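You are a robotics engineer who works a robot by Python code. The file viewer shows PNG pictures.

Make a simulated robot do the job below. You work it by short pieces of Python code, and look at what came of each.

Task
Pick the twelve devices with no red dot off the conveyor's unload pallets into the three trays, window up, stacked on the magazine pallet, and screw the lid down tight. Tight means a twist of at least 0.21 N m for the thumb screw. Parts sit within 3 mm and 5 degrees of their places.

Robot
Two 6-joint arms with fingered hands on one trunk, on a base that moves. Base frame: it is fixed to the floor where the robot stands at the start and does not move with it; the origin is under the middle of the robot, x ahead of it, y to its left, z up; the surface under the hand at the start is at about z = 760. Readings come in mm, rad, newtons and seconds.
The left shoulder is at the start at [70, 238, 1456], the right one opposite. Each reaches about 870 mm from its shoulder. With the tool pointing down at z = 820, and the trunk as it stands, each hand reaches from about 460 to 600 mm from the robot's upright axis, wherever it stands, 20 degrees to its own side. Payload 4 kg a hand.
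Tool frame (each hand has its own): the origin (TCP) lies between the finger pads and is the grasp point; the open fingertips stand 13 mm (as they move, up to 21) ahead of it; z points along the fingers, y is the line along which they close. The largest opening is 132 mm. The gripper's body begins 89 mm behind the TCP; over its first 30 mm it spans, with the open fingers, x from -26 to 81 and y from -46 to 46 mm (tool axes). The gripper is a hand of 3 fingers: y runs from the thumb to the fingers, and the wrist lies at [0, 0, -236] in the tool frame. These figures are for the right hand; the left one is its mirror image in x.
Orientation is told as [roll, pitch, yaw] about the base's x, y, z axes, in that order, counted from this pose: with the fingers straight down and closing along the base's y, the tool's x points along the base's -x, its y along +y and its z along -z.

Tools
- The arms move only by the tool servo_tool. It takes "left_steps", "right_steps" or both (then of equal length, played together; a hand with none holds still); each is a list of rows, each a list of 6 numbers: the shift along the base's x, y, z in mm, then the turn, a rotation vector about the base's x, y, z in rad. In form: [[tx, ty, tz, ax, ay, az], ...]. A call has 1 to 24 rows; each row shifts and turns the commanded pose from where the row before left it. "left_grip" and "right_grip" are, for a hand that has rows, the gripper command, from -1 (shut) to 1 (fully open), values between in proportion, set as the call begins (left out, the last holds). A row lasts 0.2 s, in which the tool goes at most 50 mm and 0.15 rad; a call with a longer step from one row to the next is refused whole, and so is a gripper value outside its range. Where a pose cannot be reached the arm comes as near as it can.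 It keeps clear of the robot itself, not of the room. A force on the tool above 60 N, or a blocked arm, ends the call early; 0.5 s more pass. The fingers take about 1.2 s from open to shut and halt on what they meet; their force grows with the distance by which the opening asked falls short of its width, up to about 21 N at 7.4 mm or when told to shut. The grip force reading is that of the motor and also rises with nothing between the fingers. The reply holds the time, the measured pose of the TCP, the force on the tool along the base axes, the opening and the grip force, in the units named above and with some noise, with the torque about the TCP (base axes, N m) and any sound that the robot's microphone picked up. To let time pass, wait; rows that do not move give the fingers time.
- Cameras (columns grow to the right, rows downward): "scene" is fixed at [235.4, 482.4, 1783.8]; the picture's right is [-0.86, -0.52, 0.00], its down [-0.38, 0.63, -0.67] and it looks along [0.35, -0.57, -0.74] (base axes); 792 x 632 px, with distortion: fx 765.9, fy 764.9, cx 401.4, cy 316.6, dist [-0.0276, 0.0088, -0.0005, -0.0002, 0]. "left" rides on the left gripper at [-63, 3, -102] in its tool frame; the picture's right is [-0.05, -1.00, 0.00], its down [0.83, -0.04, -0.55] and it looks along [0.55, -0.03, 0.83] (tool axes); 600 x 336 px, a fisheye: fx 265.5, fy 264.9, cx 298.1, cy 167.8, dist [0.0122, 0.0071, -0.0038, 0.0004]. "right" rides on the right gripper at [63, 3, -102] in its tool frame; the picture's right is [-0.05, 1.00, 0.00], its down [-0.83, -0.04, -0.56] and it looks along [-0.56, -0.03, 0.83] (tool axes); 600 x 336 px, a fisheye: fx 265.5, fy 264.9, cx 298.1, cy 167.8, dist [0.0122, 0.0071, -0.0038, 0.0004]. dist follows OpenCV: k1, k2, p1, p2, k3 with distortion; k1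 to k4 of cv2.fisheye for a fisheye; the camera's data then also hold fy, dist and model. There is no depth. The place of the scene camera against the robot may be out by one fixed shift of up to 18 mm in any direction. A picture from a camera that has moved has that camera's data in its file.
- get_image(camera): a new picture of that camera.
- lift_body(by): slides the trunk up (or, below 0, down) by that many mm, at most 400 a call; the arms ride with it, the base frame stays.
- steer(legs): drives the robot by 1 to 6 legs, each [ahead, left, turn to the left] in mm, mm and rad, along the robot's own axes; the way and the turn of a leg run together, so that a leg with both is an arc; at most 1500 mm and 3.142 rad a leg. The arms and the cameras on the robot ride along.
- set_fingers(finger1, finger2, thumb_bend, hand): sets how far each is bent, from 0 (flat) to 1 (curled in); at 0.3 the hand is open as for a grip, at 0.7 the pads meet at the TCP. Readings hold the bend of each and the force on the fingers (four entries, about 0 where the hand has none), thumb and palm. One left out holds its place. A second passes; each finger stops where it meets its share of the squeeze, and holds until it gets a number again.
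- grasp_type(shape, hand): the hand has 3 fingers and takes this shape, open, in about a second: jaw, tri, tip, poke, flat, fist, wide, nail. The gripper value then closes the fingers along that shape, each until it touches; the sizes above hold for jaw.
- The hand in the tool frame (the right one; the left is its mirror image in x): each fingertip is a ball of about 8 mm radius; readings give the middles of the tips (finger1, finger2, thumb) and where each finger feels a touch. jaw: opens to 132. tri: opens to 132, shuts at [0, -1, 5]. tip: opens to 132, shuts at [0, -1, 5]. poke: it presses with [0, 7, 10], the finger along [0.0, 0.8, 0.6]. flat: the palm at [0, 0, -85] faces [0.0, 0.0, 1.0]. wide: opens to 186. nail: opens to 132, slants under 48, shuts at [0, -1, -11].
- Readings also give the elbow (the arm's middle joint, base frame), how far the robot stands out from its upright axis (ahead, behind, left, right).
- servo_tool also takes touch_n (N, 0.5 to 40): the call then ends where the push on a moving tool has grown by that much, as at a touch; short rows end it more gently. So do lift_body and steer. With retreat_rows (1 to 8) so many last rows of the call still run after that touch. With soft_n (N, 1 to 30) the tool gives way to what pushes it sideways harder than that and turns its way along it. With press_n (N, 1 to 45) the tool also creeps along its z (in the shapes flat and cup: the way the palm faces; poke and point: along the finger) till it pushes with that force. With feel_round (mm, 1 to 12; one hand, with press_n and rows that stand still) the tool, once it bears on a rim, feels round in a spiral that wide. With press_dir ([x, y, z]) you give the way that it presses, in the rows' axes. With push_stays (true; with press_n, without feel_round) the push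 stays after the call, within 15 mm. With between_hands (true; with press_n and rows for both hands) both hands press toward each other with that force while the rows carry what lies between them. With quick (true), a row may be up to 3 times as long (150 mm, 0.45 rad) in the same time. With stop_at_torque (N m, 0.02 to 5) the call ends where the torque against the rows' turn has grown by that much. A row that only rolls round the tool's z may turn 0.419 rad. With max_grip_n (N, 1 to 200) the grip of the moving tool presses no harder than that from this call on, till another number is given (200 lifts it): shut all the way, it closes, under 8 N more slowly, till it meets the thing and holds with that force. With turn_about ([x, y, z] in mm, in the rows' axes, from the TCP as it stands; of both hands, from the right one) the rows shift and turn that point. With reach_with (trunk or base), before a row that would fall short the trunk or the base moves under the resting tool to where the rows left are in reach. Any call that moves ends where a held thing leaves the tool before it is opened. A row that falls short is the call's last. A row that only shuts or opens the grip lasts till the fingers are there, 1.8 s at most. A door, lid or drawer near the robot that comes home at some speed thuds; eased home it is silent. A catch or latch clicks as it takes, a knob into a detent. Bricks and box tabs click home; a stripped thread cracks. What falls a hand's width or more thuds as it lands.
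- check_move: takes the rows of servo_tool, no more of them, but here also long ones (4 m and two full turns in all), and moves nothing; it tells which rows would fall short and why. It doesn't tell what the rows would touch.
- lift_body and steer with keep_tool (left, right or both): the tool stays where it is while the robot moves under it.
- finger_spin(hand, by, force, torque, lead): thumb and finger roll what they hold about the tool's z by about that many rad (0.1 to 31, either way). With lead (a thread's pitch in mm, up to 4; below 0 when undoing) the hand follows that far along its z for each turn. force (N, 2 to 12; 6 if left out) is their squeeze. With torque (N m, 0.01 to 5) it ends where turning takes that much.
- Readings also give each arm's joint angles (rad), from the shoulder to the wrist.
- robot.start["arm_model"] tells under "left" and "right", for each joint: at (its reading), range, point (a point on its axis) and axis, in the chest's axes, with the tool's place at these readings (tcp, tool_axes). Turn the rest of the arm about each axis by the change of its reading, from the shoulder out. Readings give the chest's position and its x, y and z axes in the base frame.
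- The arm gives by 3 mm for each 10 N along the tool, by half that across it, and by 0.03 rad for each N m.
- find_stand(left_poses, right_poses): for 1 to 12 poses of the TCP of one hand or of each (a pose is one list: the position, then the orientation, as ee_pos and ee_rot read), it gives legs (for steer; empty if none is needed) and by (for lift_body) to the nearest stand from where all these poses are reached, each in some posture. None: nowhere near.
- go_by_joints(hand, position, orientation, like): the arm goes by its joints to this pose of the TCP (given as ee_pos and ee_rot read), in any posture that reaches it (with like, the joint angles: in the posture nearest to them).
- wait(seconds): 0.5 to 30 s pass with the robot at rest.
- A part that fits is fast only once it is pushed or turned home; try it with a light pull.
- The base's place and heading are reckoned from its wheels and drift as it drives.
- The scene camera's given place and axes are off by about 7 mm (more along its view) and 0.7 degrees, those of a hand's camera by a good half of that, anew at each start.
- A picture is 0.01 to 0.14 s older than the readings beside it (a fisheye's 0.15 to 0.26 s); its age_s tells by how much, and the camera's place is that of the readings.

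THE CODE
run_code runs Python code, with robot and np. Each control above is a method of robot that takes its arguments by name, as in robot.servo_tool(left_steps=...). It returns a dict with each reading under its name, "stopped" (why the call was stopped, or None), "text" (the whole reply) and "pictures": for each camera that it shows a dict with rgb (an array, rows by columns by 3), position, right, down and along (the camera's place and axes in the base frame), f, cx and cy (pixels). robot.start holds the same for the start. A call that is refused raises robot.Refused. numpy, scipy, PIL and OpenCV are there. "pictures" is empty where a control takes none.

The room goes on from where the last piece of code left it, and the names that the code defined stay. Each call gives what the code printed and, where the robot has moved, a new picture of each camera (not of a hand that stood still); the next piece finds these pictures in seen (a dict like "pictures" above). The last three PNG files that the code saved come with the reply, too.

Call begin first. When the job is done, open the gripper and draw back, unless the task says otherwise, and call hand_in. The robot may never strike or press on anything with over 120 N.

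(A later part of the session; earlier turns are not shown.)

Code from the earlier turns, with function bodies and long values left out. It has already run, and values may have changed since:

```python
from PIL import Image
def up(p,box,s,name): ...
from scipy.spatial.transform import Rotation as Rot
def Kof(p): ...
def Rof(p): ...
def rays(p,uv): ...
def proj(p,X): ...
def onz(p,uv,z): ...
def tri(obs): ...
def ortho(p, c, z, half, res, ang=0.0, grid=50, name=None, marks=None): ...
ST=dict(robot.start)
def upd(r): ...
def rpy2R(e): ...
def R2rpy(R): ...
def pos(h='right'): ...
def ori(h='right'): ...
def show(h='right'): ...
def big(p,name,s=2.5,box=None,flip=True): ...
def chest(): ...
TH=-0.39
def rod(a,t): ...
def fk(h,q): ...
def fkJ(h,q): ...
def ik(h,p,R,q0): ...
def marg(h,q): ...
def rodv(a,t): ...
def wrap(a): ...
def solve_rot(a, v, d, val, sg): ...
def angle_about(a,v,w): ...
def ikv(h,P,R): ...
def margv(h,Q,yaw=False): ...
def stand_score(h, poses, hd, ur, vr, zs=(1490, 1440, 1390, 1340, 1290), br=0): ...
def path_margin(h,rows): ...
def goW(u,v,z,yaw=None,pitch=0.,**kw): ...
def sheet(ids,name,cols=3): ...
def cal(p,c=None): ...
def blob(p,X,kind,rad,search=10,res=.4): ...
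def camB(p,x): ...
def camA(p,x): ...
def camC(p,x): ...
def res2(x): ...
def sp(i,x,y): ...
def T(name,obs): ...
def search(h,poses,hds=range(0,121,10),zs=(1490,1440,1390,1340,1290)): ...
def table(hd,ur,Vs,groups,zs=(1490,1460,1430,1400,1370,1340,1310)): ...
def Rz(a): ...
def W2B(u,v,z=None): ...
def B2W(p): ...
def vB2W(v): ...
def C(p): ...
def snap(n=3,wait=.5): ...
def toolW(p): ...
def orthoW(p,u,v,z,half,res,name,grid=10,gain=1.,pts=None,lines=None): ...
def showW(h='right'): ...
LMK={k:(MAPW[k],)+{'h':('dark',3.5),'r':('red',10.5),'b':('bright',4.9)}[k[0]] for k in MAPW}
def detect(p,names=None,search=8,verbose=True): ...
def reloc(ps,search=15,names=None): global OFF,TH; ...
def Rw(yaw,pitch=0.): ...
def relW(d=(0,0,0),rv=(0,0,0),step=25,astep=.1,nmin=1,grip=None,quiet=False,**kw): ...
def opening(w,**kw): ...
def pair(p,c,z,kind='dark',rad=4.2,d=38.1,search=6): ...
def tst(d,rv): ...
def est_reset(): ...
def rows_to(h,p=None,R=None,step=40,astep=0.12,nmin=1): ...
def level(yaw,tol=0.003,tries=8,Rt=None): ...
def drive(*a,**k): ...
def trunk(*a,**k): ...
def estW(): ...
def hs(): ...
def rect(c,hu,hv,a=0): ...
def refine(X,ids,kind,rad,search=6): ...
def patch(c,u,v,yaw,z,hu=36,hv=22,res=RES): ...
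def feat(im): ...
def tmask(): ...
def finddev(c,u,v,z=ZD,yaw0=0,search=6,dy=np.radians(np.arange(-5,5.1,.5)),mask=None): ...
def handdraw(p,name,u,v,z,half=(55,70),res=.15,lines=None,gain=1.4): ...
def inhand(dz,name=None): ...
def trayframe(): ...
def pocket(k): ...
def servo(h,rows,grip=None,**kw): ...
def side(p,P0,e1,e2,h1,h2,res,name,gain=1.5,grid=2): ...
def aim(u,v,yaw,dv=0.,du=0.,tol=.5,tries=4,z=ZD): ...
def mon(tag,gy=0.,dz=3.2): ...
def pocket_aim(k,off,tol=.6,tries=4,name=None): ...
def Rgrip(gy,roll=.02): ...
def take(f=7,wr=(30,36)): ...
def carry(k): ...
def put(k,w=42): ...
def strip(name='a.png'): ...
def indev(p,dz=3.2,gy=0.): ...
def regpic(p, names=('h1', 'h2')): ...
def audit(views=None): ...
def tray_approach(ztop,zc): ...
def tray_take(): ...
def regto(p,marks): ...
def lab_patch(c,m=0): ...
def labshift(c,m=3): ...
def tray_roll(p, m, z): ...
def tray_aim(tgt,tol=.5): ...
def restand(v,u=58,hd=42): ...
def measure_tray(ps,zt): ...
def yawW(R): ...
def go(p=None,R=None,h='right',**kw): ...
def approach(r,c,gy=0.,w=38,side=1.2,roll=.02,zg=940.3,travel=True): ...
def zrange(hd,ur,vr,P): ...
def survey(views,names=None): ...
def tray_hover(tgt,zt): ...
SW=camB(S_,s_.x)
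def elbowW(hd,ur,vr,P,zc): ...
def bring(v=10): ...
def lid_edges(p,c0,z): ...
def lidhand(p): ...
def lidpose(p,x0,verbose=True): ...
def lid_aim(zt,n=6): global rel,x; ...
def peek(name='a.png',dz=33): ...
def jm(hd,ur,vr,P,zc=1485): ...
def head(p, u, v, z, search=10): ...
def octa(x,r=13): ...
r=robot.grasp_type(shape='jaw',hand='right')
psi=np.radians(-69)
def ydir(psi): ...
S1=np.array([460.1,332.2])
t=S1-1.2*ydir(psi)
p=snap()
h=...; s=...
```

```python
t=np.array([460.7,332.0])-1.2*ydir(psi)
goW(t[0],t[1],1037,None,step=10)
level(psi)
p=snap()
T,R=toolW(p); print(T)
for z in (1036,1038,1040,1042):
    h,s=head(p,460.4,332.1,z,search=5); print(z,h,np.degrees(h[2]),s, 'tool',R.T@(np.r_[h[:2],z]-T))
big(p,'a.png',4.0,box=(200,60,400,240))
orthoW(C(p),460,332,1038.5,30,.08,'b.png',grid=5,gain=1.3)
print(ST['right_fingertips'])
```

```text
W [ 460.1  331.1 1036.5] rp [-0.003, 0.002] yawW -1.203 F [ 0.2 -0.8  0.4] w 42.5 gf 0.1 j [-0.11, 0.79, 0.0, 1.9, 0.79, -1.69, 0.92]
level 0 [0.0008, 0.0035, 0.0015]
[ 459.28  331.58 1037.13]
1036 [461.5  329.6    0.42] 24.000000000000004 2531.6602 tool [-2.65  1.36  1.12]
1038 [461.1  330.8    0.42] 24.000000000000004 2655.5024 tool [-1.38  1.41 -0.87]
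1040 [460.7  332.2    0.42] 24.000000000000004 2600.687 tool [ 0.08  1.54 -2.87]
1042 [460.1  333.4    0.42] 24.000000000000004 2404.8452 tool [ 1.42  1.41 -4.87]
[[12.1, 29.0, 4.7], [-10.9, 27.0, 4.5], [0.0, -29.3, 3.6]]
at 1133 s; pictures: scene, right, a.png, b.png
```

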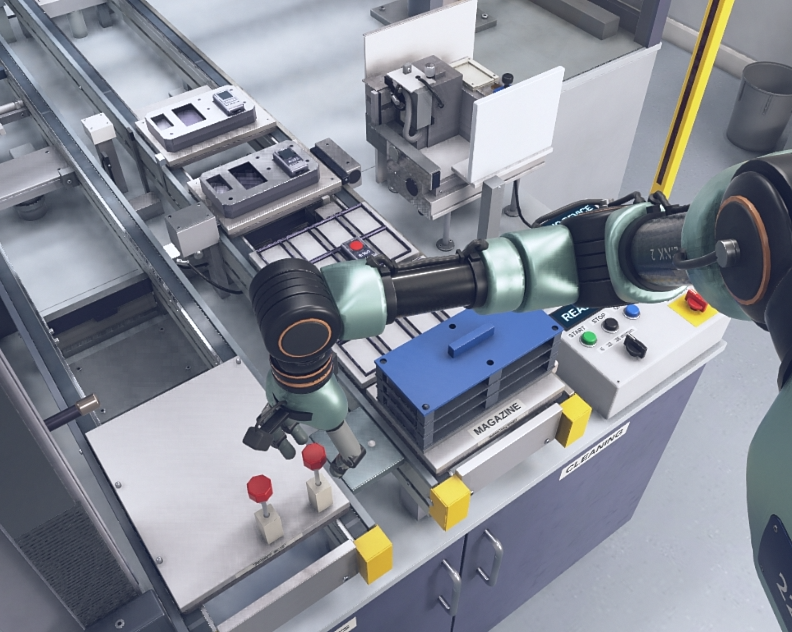

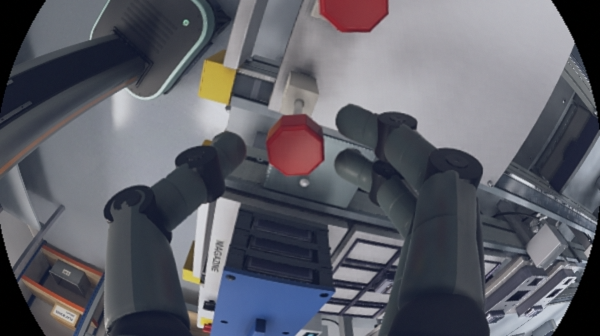

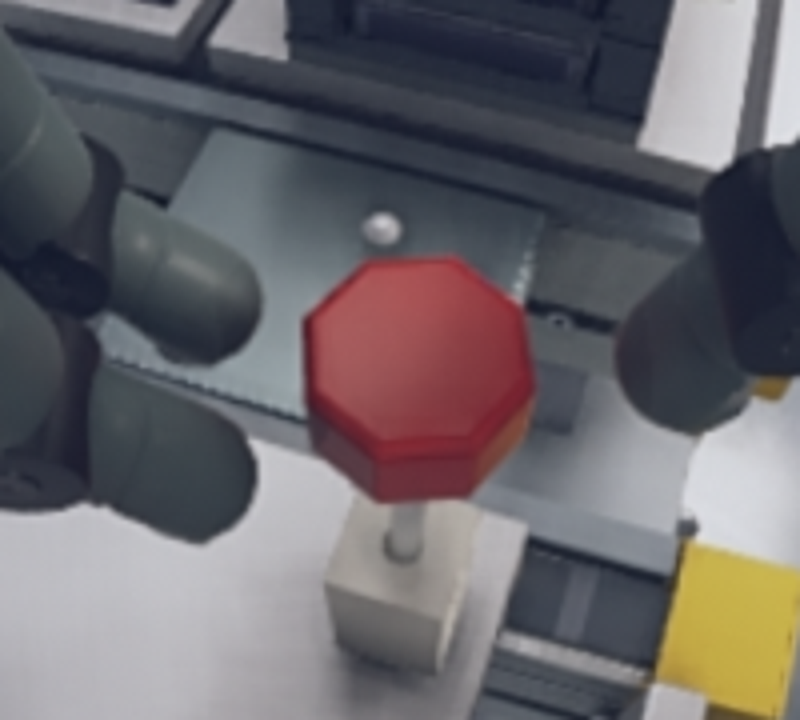

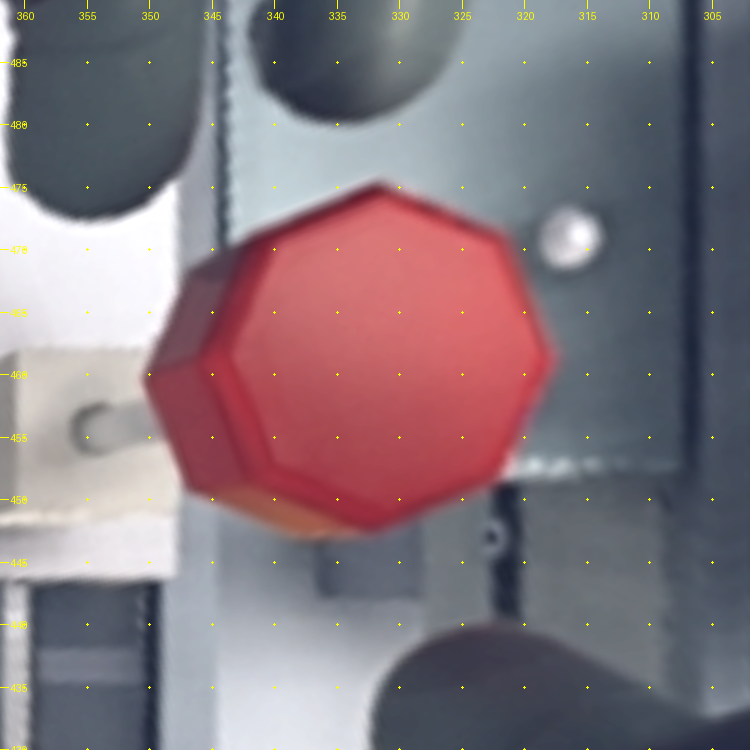

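```python
relW((0.4,-0.9,-0.3),(0,0,0.02))
r=servo('right',[[0]*6],grip=-1,max_grip_n=15)
r=servo('right',[[0]*6]*3)
print(r['text'])
p=snap(); showW()
big(p,'a.png',4.0,box=(200,60,400,240))
```

```text
W [ 459.6  330.7 1036.6] rp [-0.004, 0.003] yawW -1.183 F [ 0.1 -0.5 -0.8] w 42.5 gf 0.1 j [-0.12, 0.79, 0.0, 1.9, 0.8, -1.68, 0.9]
time_s: 1136.2
left_ee_pos: [25.4, 817.1, 1193.1]
left_ee_rot: [0.004, 0.022, -2.692]
left_ft_force: [0.2, 0.2, 0.4]
left_mean force: [-0.28, 0.31, -0.26]
left_torque: [0.0, 0.0, 0.03]
left_width: 131.9
left_grip_force: 0.2
left_shape: jaw
left_bend: [0.3, 0.3, 0.3]
left_finger forces: [0.0, 0.0, 0.0, 0.0, 0.0, 0.1]
left_fingertips: [[-11.6, 73.8, 4.8], [12.0, 74.0, 4.8], [0.0, -74.5, 3.7]]
left_joint angles: [-0.168, 1.574, 0.0, 2.016, 1.499, -1.395, -1.339]
left_elbow: [-280.8, 714.8, 1481.2]
right_ee_pos: [549.8, 132.9, 1036.4]
right_ee_rot: [-0.004, 0.002, -1.569]
right_ft_force: [0.4, 0.1, 0.0]
right_mean force: [-0.1, 0.28, 0.16]
right_torque: [-0.02, -0.03, -0.01]
right_width: 19.4
right_grip_force: 14.6
right_shape: jaw
right_bend: [0.64, 0.65, 0.65]
right_finger forces: [6.0, 6.7, 0.0, 0.2, 12.7, 0.0]
right_fingertips: [[12.5, 18.1, 4.6], [-11.5, 17.2, 5.2], [-0.5, -17.4, 3.5]]
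right_touch: [[8.0, 14.1, 4.3], [-8.5, 13.0, 5.4], [-0.5, -9.8, 3.0]]
right_joint angles: [-0.115, 0.792, 0.0, 1.897, 0.796, -1.684, 0.899]
right_elbow: [335.0, -105.8, 1260.4]
right joints allow a turn about the tool's z of: [2.094, -3.84]
trunk travel left (down, up): [-931.0, 9.0]
robot x, y, heading: [-9.7, 215.9, 0.668]
stands out: [454.0, 265.0, 622.0, 540.0]
chest position: [-9.2, 217.8, 1484.8]
chest axes: [[0.7848, 0.6198, -0.0017], [-0.6198, 0.7848, -0.0002], [0.0012, 0.0012, 1.0]]
stops so far: 1
W [ 459.6  330.9 1036.5] rp [-0.004, 0.002] yawW -1.183 F [-0.1 -0.4  0.2] w 19.4 gf 14.6 j [-0.12, 0.79, 0.0, 1.9, 0.8, -1.68, 0.9]
at 1137 s; pictures: scene, right, a.png
```

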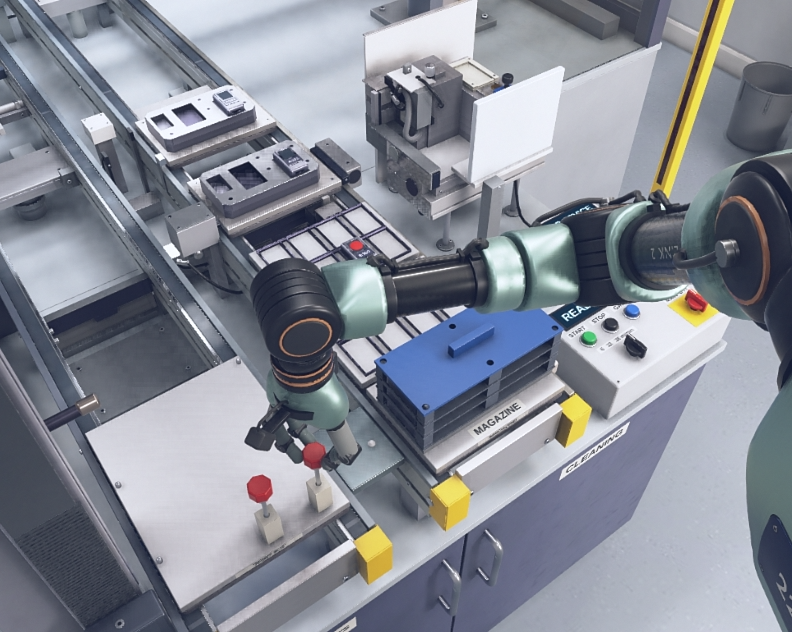

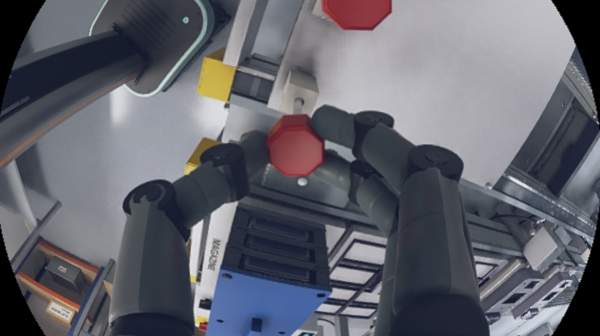

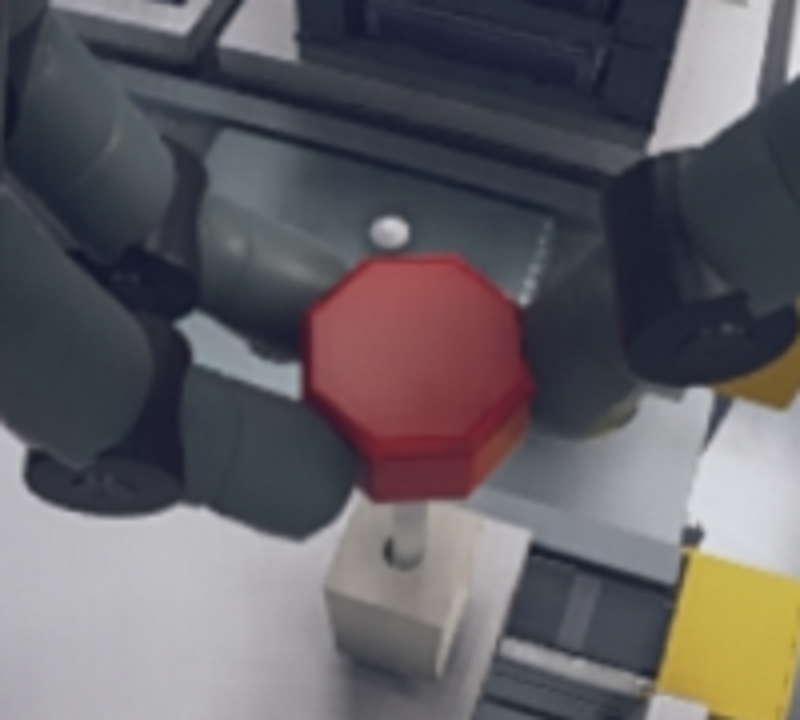

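```python
for k in range(5):
    r=relW((0,0,10),step=5,touch_n=6)
    print(r['stopped'])
    if r['stopped']: break
p=snap(); showW(); print(ST['right_touch'],ST['right_finger forces'])
big(p,'a.png',5.0,box=(220,40,380,200))
```

```text
W [ 460.4  330.9 1046.3] rp [-0.004, 0.002] yawW -1.183 F [ 0.2  0.2 -0.9] w 19.4 gf 14.9 j [-0.11, 0.82, 0.0, 1.92, 0.82, -1.7, 0.92]
None
W [ 458.8  330.5 1057.1] rp [-0.004, 0.002] yawW -1.183 F [ 0.2 -0.7  0.1] w 19.4 gf 15.0 j [-0.11, 0.84, 0.0, 1.94, 0.85, -1.7, 0.94]
None
W [ 459.6  330.4 1066.3] rp [-0.004, 0.002] yawW -1.183 F [-0.6  0.1 -0.5] w 19.4 gf 14.7 j [-0.1, 0.88, 0.0, 1.95, 0.89, -1.71, 0.96]
None
W [ 460.9  331.8 1076.9] rp [-0.002, 0.002] yawW -1.183 F [-0.3  0.2 -0.3] w 19.3 gf 14.5 j [-0.1, 0.91, 0.0, 1.97, 0.92, -1.72, 0.98]
None
W [ 461.1  330.5 1086.4] rp [-0.004, 0.002] yawW -1.183 F [ 0.6 -0.1 -0.4] w 19.3 gf 14.6 j [-0.1, 0.94, 0.0, 1.99, 0.95, -1.72, 1.0]
None
W [ 461.2  331.  1086.6] rp [-0.004, 0.002] yawW -1.183 F [-0.7 -0.7  0. ] w 19.3 gf 14.9 j [-0.09, 0.93, 0.0, 1.99, 0.95, -1.72, 1.0]
[[7.4, 14.1, 4.9], [-7.6, 13.2, 4.7], [0.2, -9.9, 2.8]] [6.1, 6.7, 0.0, 0.0, 12.7, 0.1]
at 1142 s; pictures: scene, right, a.png
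```

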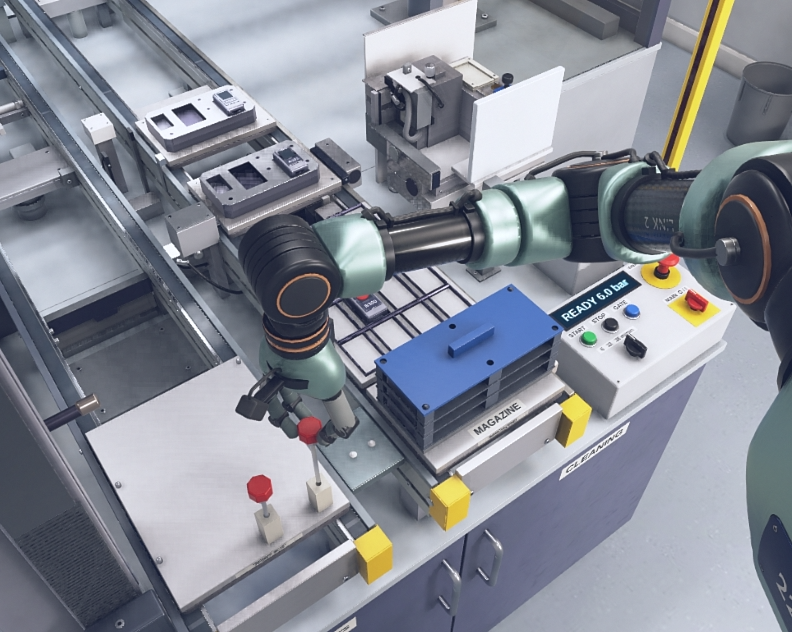

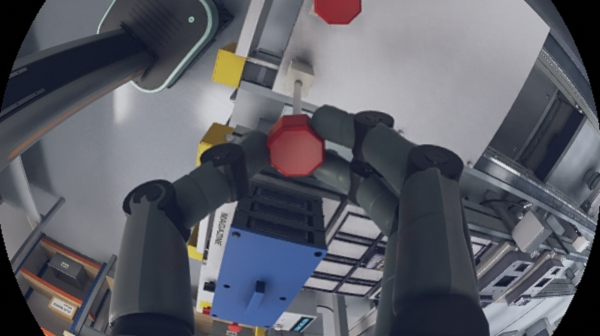

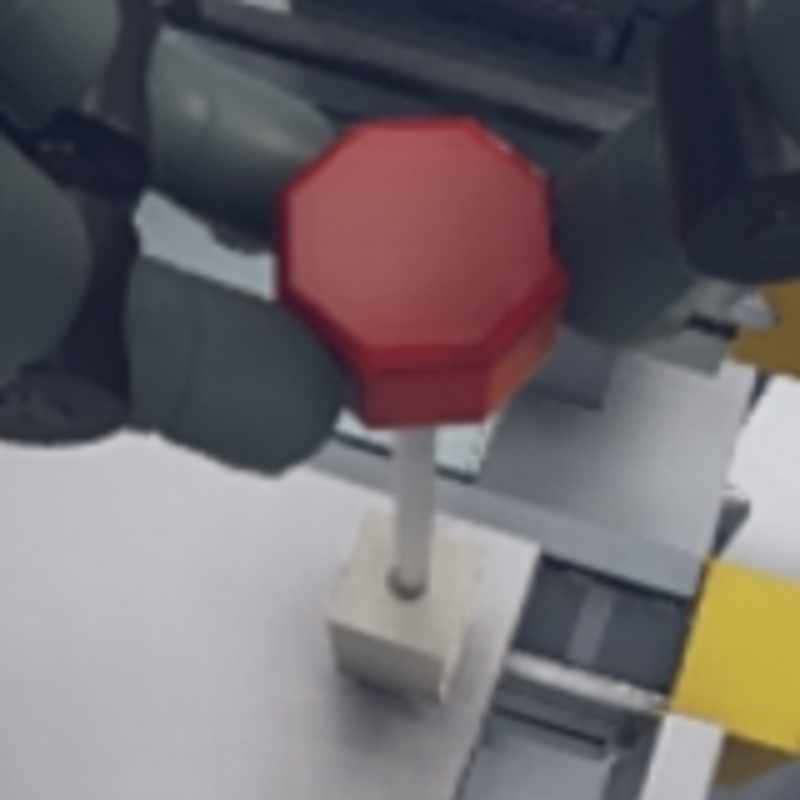

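```python
relW((0,0,15),step=5,touch_n=6)
goW(462,331,1140,None,step=15)
p=snap(); showW()
big(p,'a.png',5.0,box=(220,40,380,200))
sc=robot.get_image(camera='scene')['pictures']['scene']
Image.fromarray(sc['rgb']).crop((240,350,380,530)).resize((840,1080),Image.BICUBIC).save('b.png')
print(type(SW), SW.keys() if isinstance(SW,dict) else None)
```

```text
W [ 459.5  330.7 1101.5] rp [-0.004, 0.002] yawW -1.183 F [-0.3 -0.1 -0.8] w 18.7 gf 14.8 j [-0.09, 0.98, 0.0, 2.01, 1.0, -1.73, 1.03]
W [ 461.7  330.9 1140.2] rp [-0.002, 0.002] yawW -1.183 F [-0.3  0.1 -0.2] w 18.4 gf 14.7 j [-0.05, 1.1, 0.0, 2.05, 1.13, -1.74, 1.1]
W [ 461.6  330.9 1139.9] rp [-0.004, 0.002] yawW -1.183 F [-0.1 -0.6 -0.3] w 18.4 gf 15.0 j [-0.05, 1.1, 0.0, 2.05, 1.13, -1.74, 1.1]
<class 'dict'> dict_keys(['position', 'right', 'down', 'along', 'f', 'cx', 'cy', 'fy', 'dist', 'model', 'age_s', 'rgb'])
at 1145 s; pictures: scene, right, a.png, b.png
```

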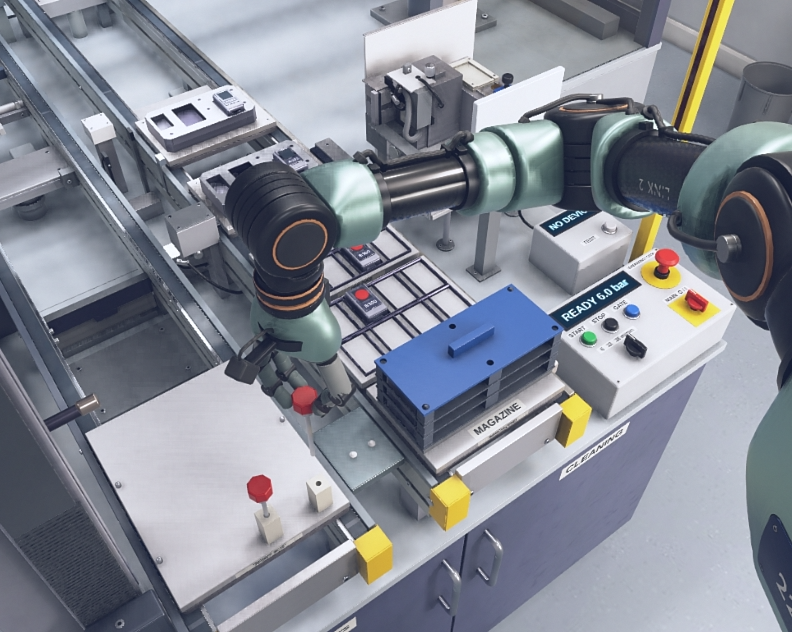

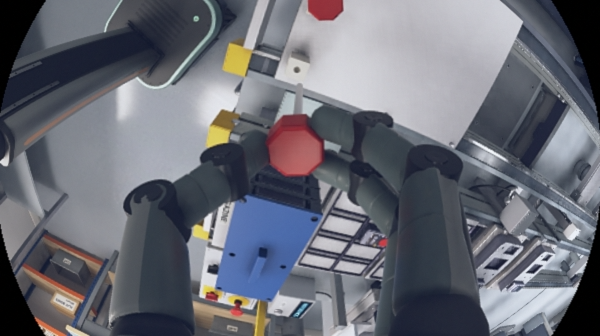

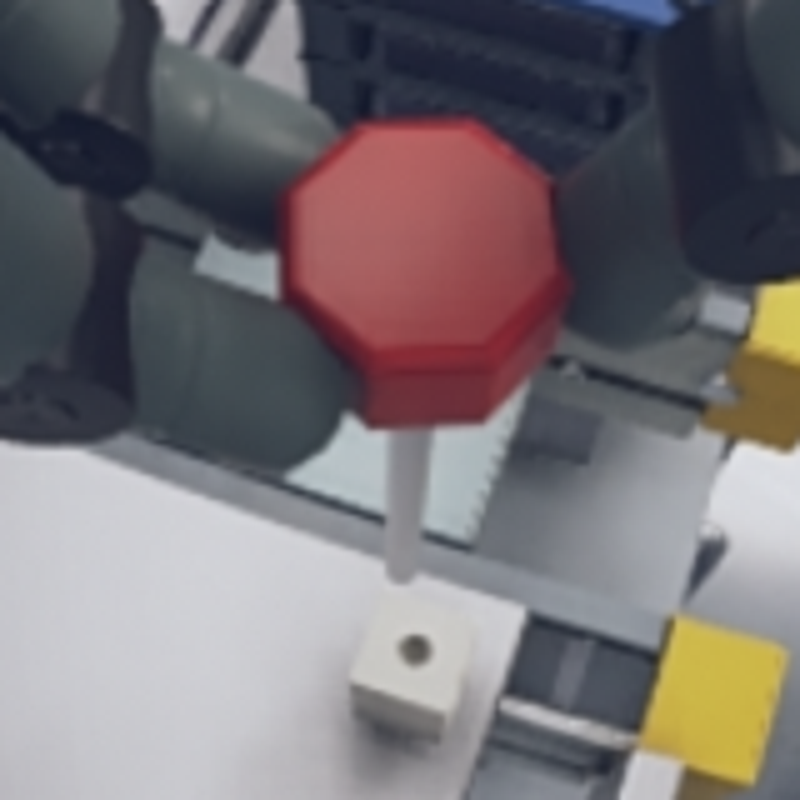

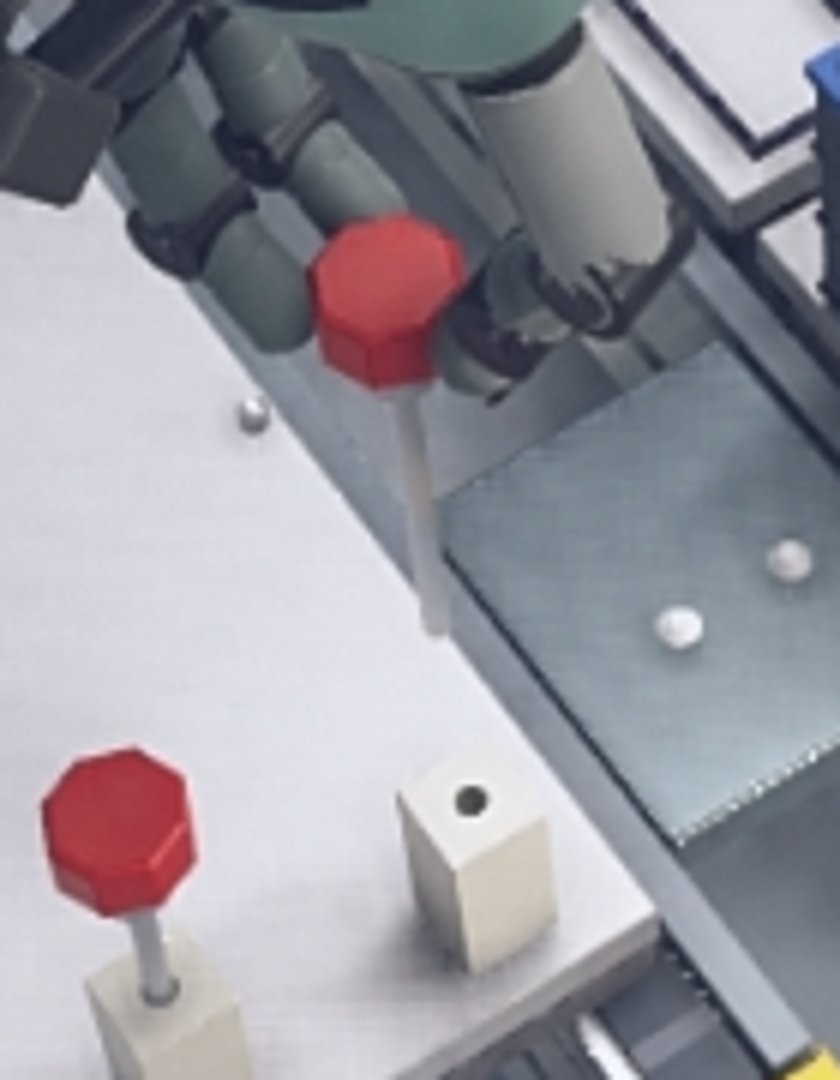

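```python
T,R=toolW(p); c=C(p)
X=tri([c,SW],[(299.1,85.5),(312.2,453.7)]) if False else None
```

```text
at 1145 s; pictures: none, as the robot has not moved
```

```python
X,e=tri([(c,(299.1,85.5)),(SW,(312.2,453.7))]); print(X,e,R.T@(X-T))
# head top centre
Xh,e=tri([(c,(380-418/5-.5,200-236/5-.5)),(SW,(240+390/6-.5,350+268/6-.5))]); print(Xh,e,R.T@(Xh-T))
# holder hole
Xb,e=tri([(c,(380-415/5-.5,200-649/5-.5)),(SW,(240+471/6-.5,350+800/6-.5))]); print(Xb,e)
for z in (1140,1142,1144):
    h,s=head(p,461.5,332,z,search=5); print(z,h,np.degrees(h[2]),s, 'tool',R.T@(np.r_[h[:2],z]-T))
for z in (1022,1026,1030):
    Y=onz(c,(299.1,85.5),z)[0]; print(z,R.T@(Y-T))
print(ST['right_touch'],ST['right_fingertips'])
```

```text
[ 465.26  331.3  1026.86] [array([ 0.4, -1. ]), array([ 0.7, -0.5])] [ -1.61   4.06 113.54]
[ 464.22  330.41 1138.5 ] [array([-0.1, -2.2]), array([ 0.4, -0.9])] [-1.86  2.22  1.91]
[462.2  331.03 967.54] [array([ 0.4, -0.8]), array([ 0.7, -0.4])]
1140 [464.   329.5    0.42] 24.000000000000004 3142.8037 tool [-2.62  1.67  0.41]
1142 [463.6  330.9    0.42] 24.000000000000004 3147.4578 tool [-1.17  1.82 -1.59]
1144 [463.   332.1    0.42] 24.000000000000004 3084.535 tool [ 0.18  1.71 -3.59]
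1022 [ -3.88   3.64 118.4 ]
1026 [ -2.75   3.69 114.4 ]
1030 [ -1.61   3.74 110.4 ]
[[8.0, 13.2, 4.7], [-8.1, 12.8, 4.5], [-0.4, -10.6, 5.2]] [[12.3, 17.2, 5.7], [-11.5, 17.2, 5.2], [0.2, -17.3, 4.3]]
at 1145 s; pictures: none, as the robot has not moved
```

```python
try:
    goW(458,331,1146,None)
except Exception as e: print(e); showW()
x,y,a=ST['robot x, y, heading']; b=B2W([x,y]); print(b,np.degrees(a-TH))
drive(b[0],b[1]-120,a-TH)
p=snap(); big(p,'a.png',2)
detect(p,['r1','r2','h1','h2'],15)
```

```text
W [ 457.9  331.5 1145.4] rp [-0.004, 0.002] yawW -1.183 F [ 0.  -0.3 -0.1] w 18.4 gf 15.4 j [-0.05, 1.11, 0.0, 2.07, 1.14, -1.74, 1.12]
[-89.92 197.09] 60.4007997504857
base [-89.56  74.07] 60.45809552999878 None
W [ 458.9  208.1 1145.6] rp [-0.004, 0.003] yawW -1.183 F [ 0.1 -0.8  0. ] w 18.4 gf 15.4 j [-0.05, 1.11, 0.0, 2.07, 1.14, -1.74, 1.12]
pic 302  h1(-0.2,-3.5) h2(-0.5,-3.5)
at 1148 s; pictures: scene, right, left, a.png
```

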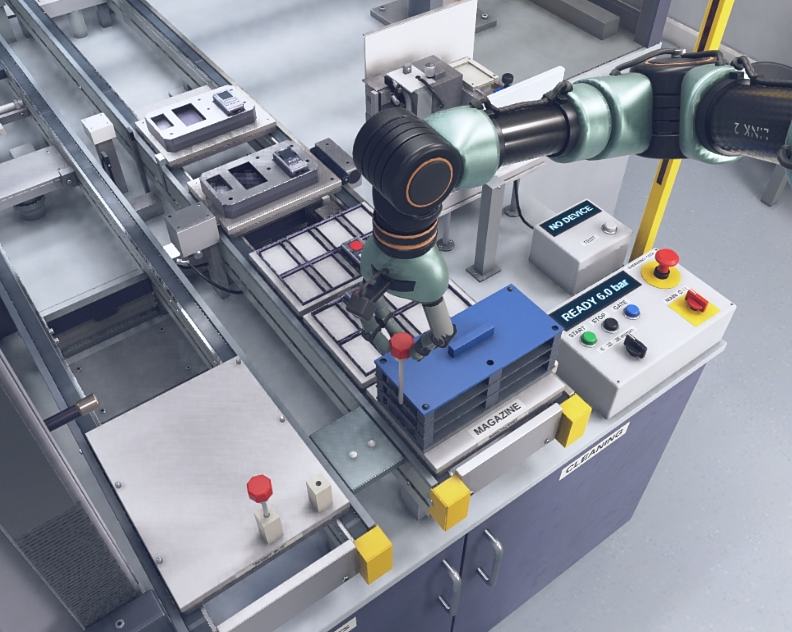

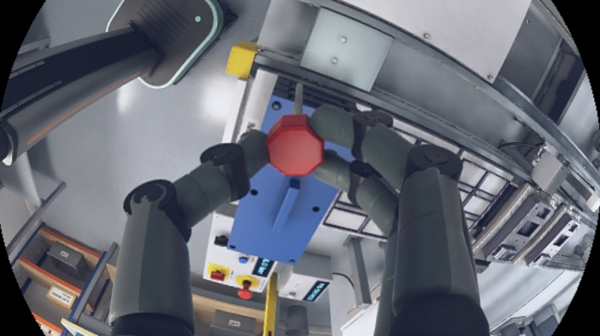

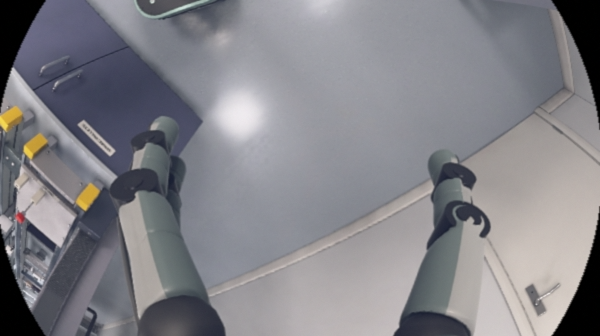

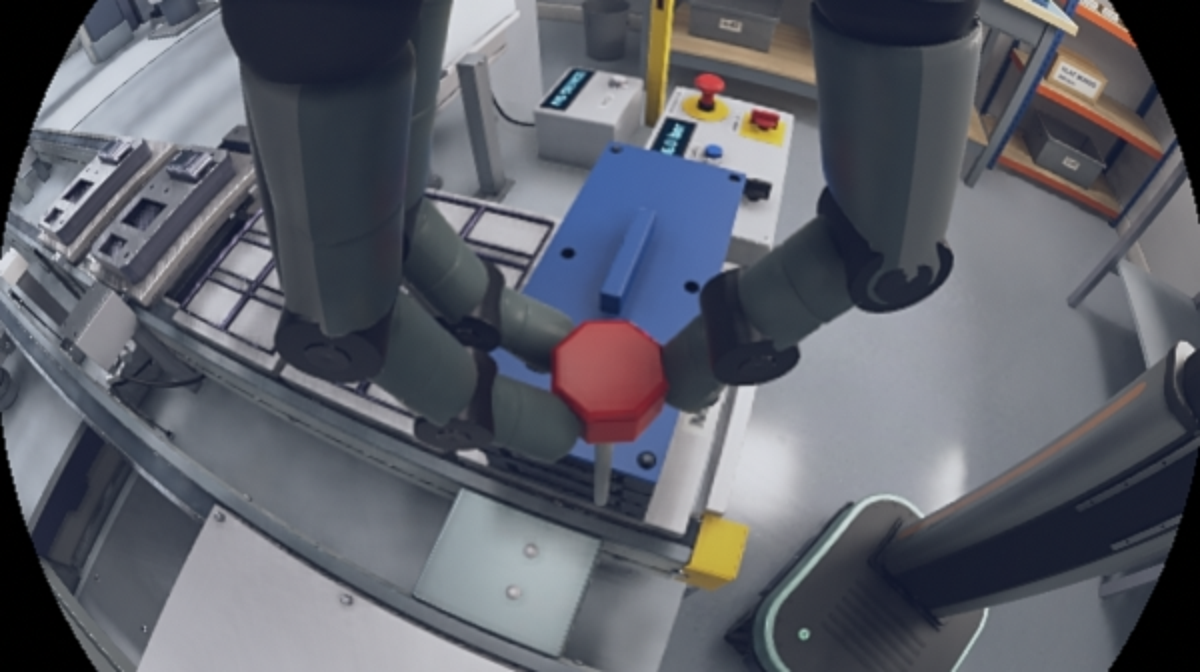

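```python
x,y,a=ST['robot x, y, heading']; b=B2W([x,y])
drive(b[0]+2,b[1]-135,a-TH)
p=snap(); big(p,'a.png',5.0,box=(220,20,380,180))
detect(p,['r1','r2','h1','h2'],15)
orthoW(C(p),480,75,1017.7,70,.2,'b.png',grid=10,gain=1.5,pts=[LMK['h1'][0][:2],LMK['h2'][0][:2]])
```

```text
base [-88.28 -59.7 ] 60.80187020707728 None
W [ 460.6   74.6 1146.2] rp [-0.003, 0.002] yawW -1.180 F [-0.9 -0.2 -0.6] w 18.4 gf 14.5 j [-0.05, 1.11, 0.0, 2.07, 1.14, -1.74, 1.12]
pic 303  r1(-0.2,-1.5) r2(-0.3,-1.3) h2(-0.8,-2.1)
at 1150 s; pictures: scene, right, left, a.png, b.png
```

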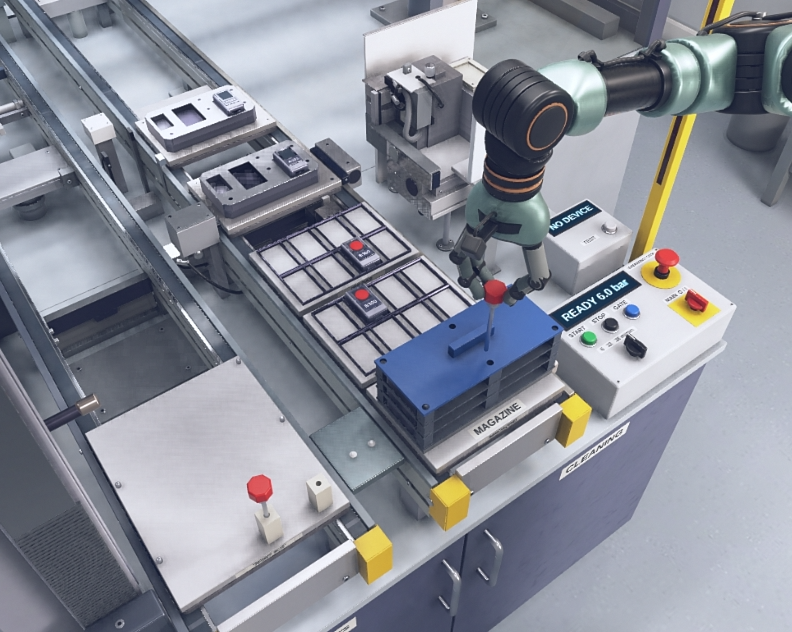

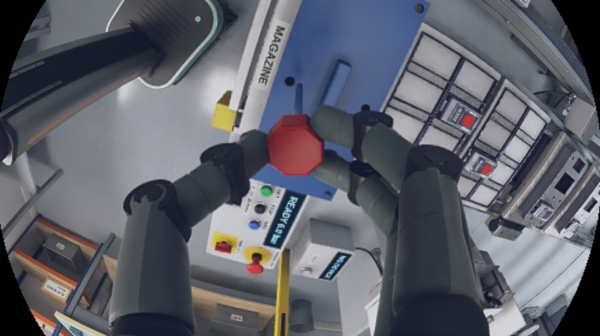

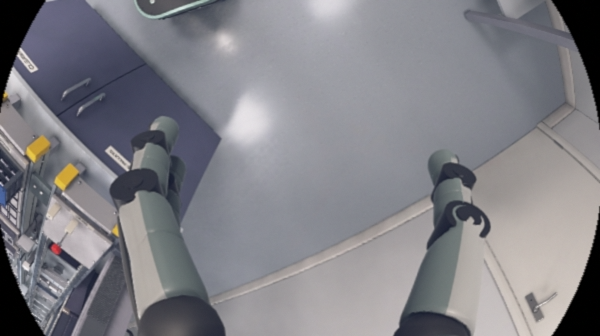

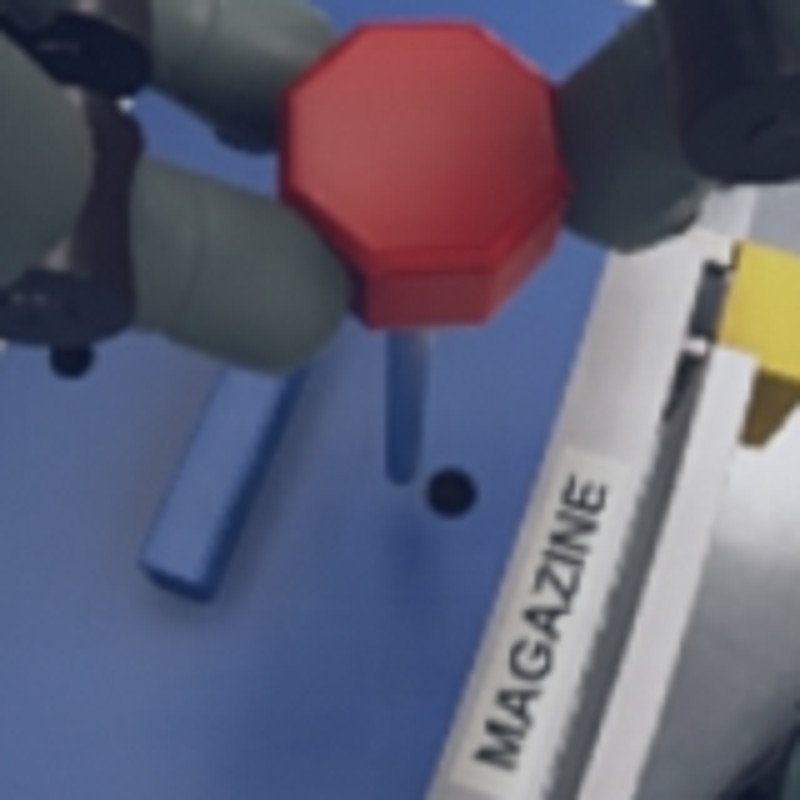

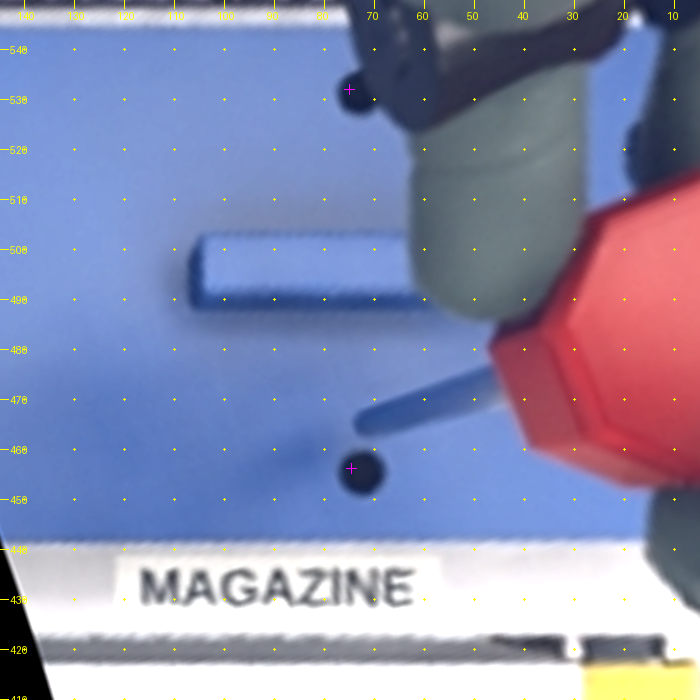

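```python
reloc([p],15,['r1','r2','h2'])
detect(p,['r1','r2','h2'])
TIP=np.array([-2.0,3.7,113.]); HD=np.array([-1.2,1.8,-1.6])
def upright(psi,TIP,HD):
    # tool rotation in W that makes the screw's axis vertical
    R=Rw(psi); a=R@(TIP-HD); a/=np.linalg.norm(a); ax=np.cross(a,[0,0,-1.]); 
    return Rot.from_rotvec(ax).as_matrix()@R
def tipto(uvz,R,TIP,**kw):
    t=np.array(uvz)-R@TIP
    return go(W2B(*t),Rz(TH)@R,**kw)
Rs=upright(-1.18,TIP,HD); print(Rs)
H2=LMK['h2'][0].copy(); print(H2)
tipto([H2[0],H2[1],1028],Rs,TIP,step=8)
level(0,Rt=Rs)
tipto([H2[0],H2[1],1022.5],Rs,TIP,step=4)
p=snap(); T,R=toolW(p); print('tip',T+R@TIP,'head',T+R@HD)
big(p,'a.png',10.0,box=(260,50,340,130))
orthoW(C(p),456,70,1017.7,20,.05,'b.png',grid=5,gain=2,pts=[H2[:2]])
sc=robot.get_image(camera='scene')['pictures']['scene']
Image.fromarray(sc['rgb']).crop((450,280,530,380)).resize((800,1000),Image.BICUBIC).save('c.png')
```

```text
pic 303  r1(-0.2,-1.5) r2(-0.3,-1.3) h2(-0.8,-2.1)
reloc [-0.81 -1.64  0.43  2.06] rms 0.07 3
pic 303  r1(0.2,-0.0) r2(-0.1,0.0) h2(-0.0,-0.0)
[[-0.38  0.92 -0.02]
 [ 0.92  0.38  0.  ]
 [ 0.01 -0.02 -1.  ]]
[ 456.19   74.69 1017.7 ]
W [ 453.5   76.6 1141.2] rp [-0.019, 0.006] yawW -1.184 F [-0.   0.5 -0.6] w 18.4 gf 15.2 j [-0.07, 1.11, 0.0, 2.08, 1.15, -1.73, 1.13]
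level 5 [0.0009, 0.003, -0.0018]
W [ 453.    75.4 1135. ] rp [-0.019, 0.009] yawW -1.182 F [ 0.   0.  -1.5] w 18.2 gf 14.5 j [-0.08, 1.1, 0.0, 2.08, 1.14, -1.72, 1.12]
tip [ 454.46   75.97 1022.38] head [ 454.72   75.85 1137.  ]
at 1156 s; pictures: scene, right, a.png, b.png, c.png
```

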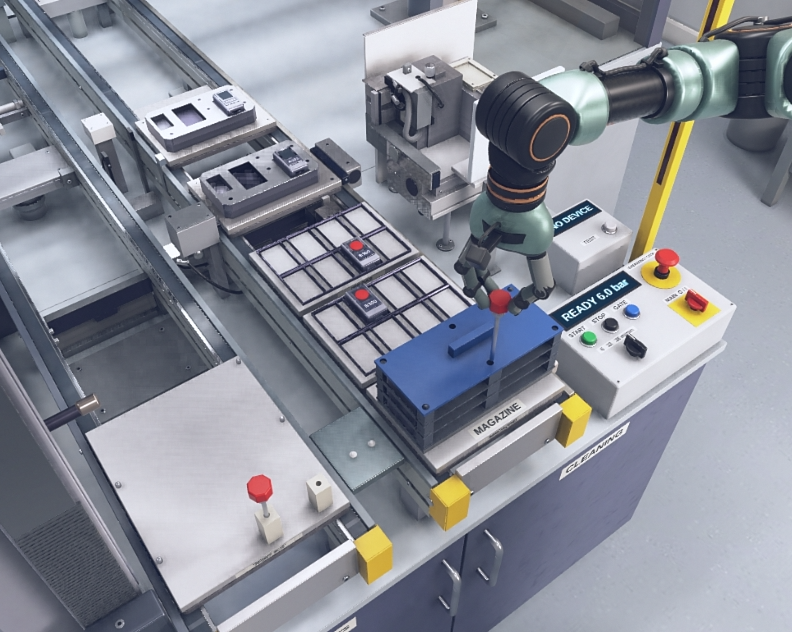

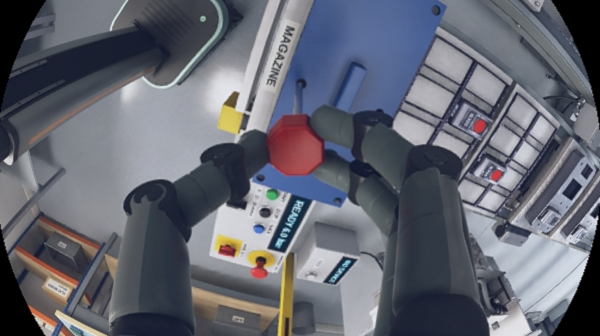

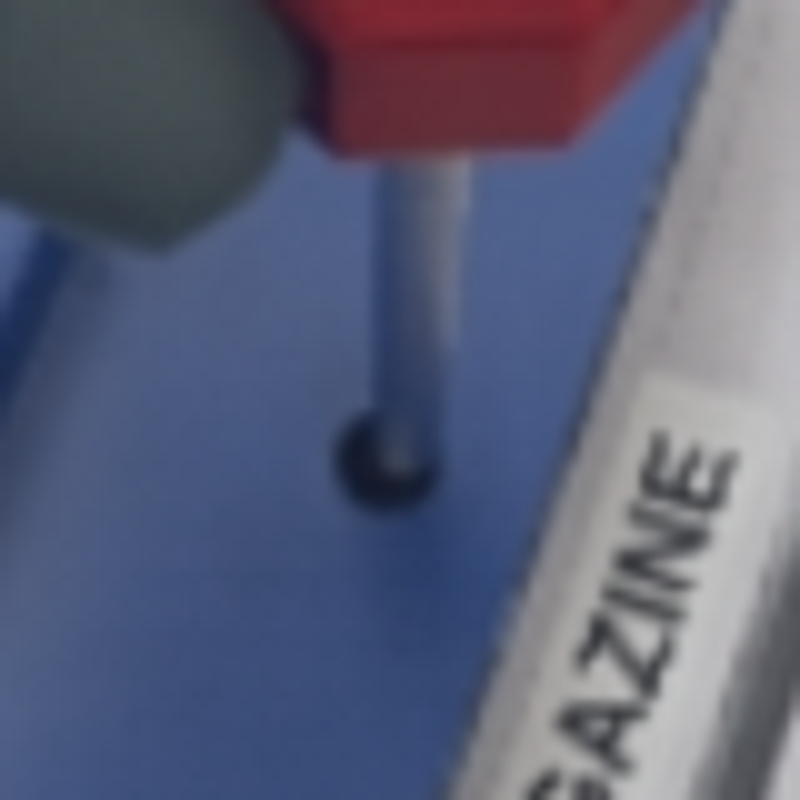

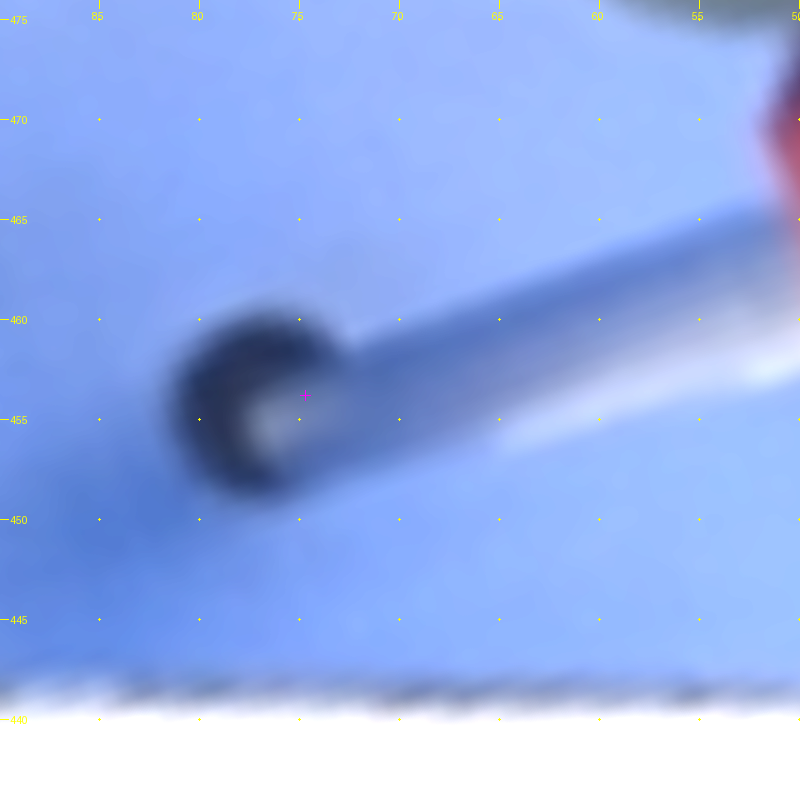

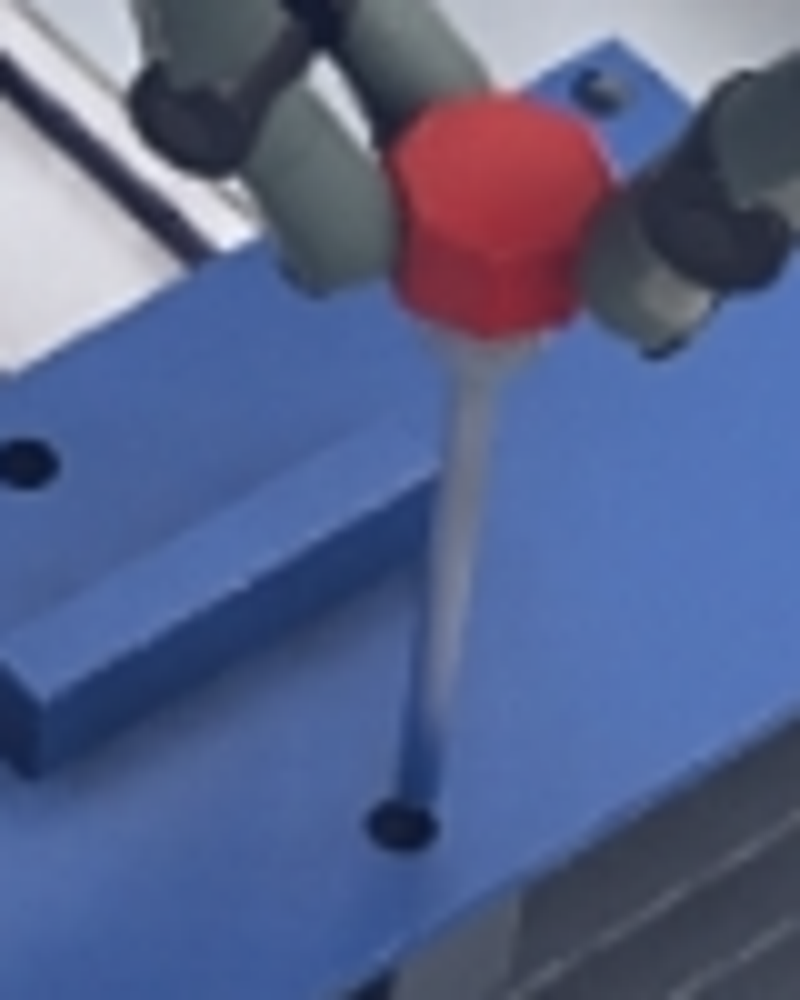

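```python
relW((1.9,0.5,-2))
p=snap(); T,R=toolW(p); print('tip',T+R@TIP,'head',T+R@HD)
orthoW(C(p),456,70,1017.7,20,.08,'a.png',grid=5,gain=2,pts=[H2[:2]])
r=relW((0,0,-8),step=1.5,touch_n=2); print(r['stopped'])
p=snap(); T,R=toolW(p); print('tip',T+R@TIP,'head',T+R@HD)
orthoW(C(p),456,70,1017.7,20,.08,'b.png',grid=5,gain=2,pts=[H2[:2]])
sc=robot.get_image(camera='scene')['pictures']['scene']
Image.fromarray(sc['rgb']).crop((450,280,530,380)).resize((640,800),Image.BICUBIC).save('c.png')
```

```text
W [ 454.7   75.5 1133.1] rp [-0.019, 0.009] yawW -1.182 F [-0.2  0.1 -1.1] w 18.2 gf 14.9 j [-0.08, 1.1, 0.0, 2.07, 1.13, -1.72, 1.11]
tip [ 455.99   75.3  1020.06] head [ 456.3    75.25 1134.68]
W [ 454.1   76.8 1125.4] rp [-0.019, 0.009] yawW -1.182 F [ 0.1  0.1 -0.5] w 18.2 gf 15.1 j [-0.08, 1.07, 0.0, 2.06, 1.1, -1.72, 1.1]
None
tip [ 455.83   76.29 1013.09] head [ 456.05   76.28 1127.71]
at 1159 s; pictures: scene, right, a.png, b.png, c.png
```

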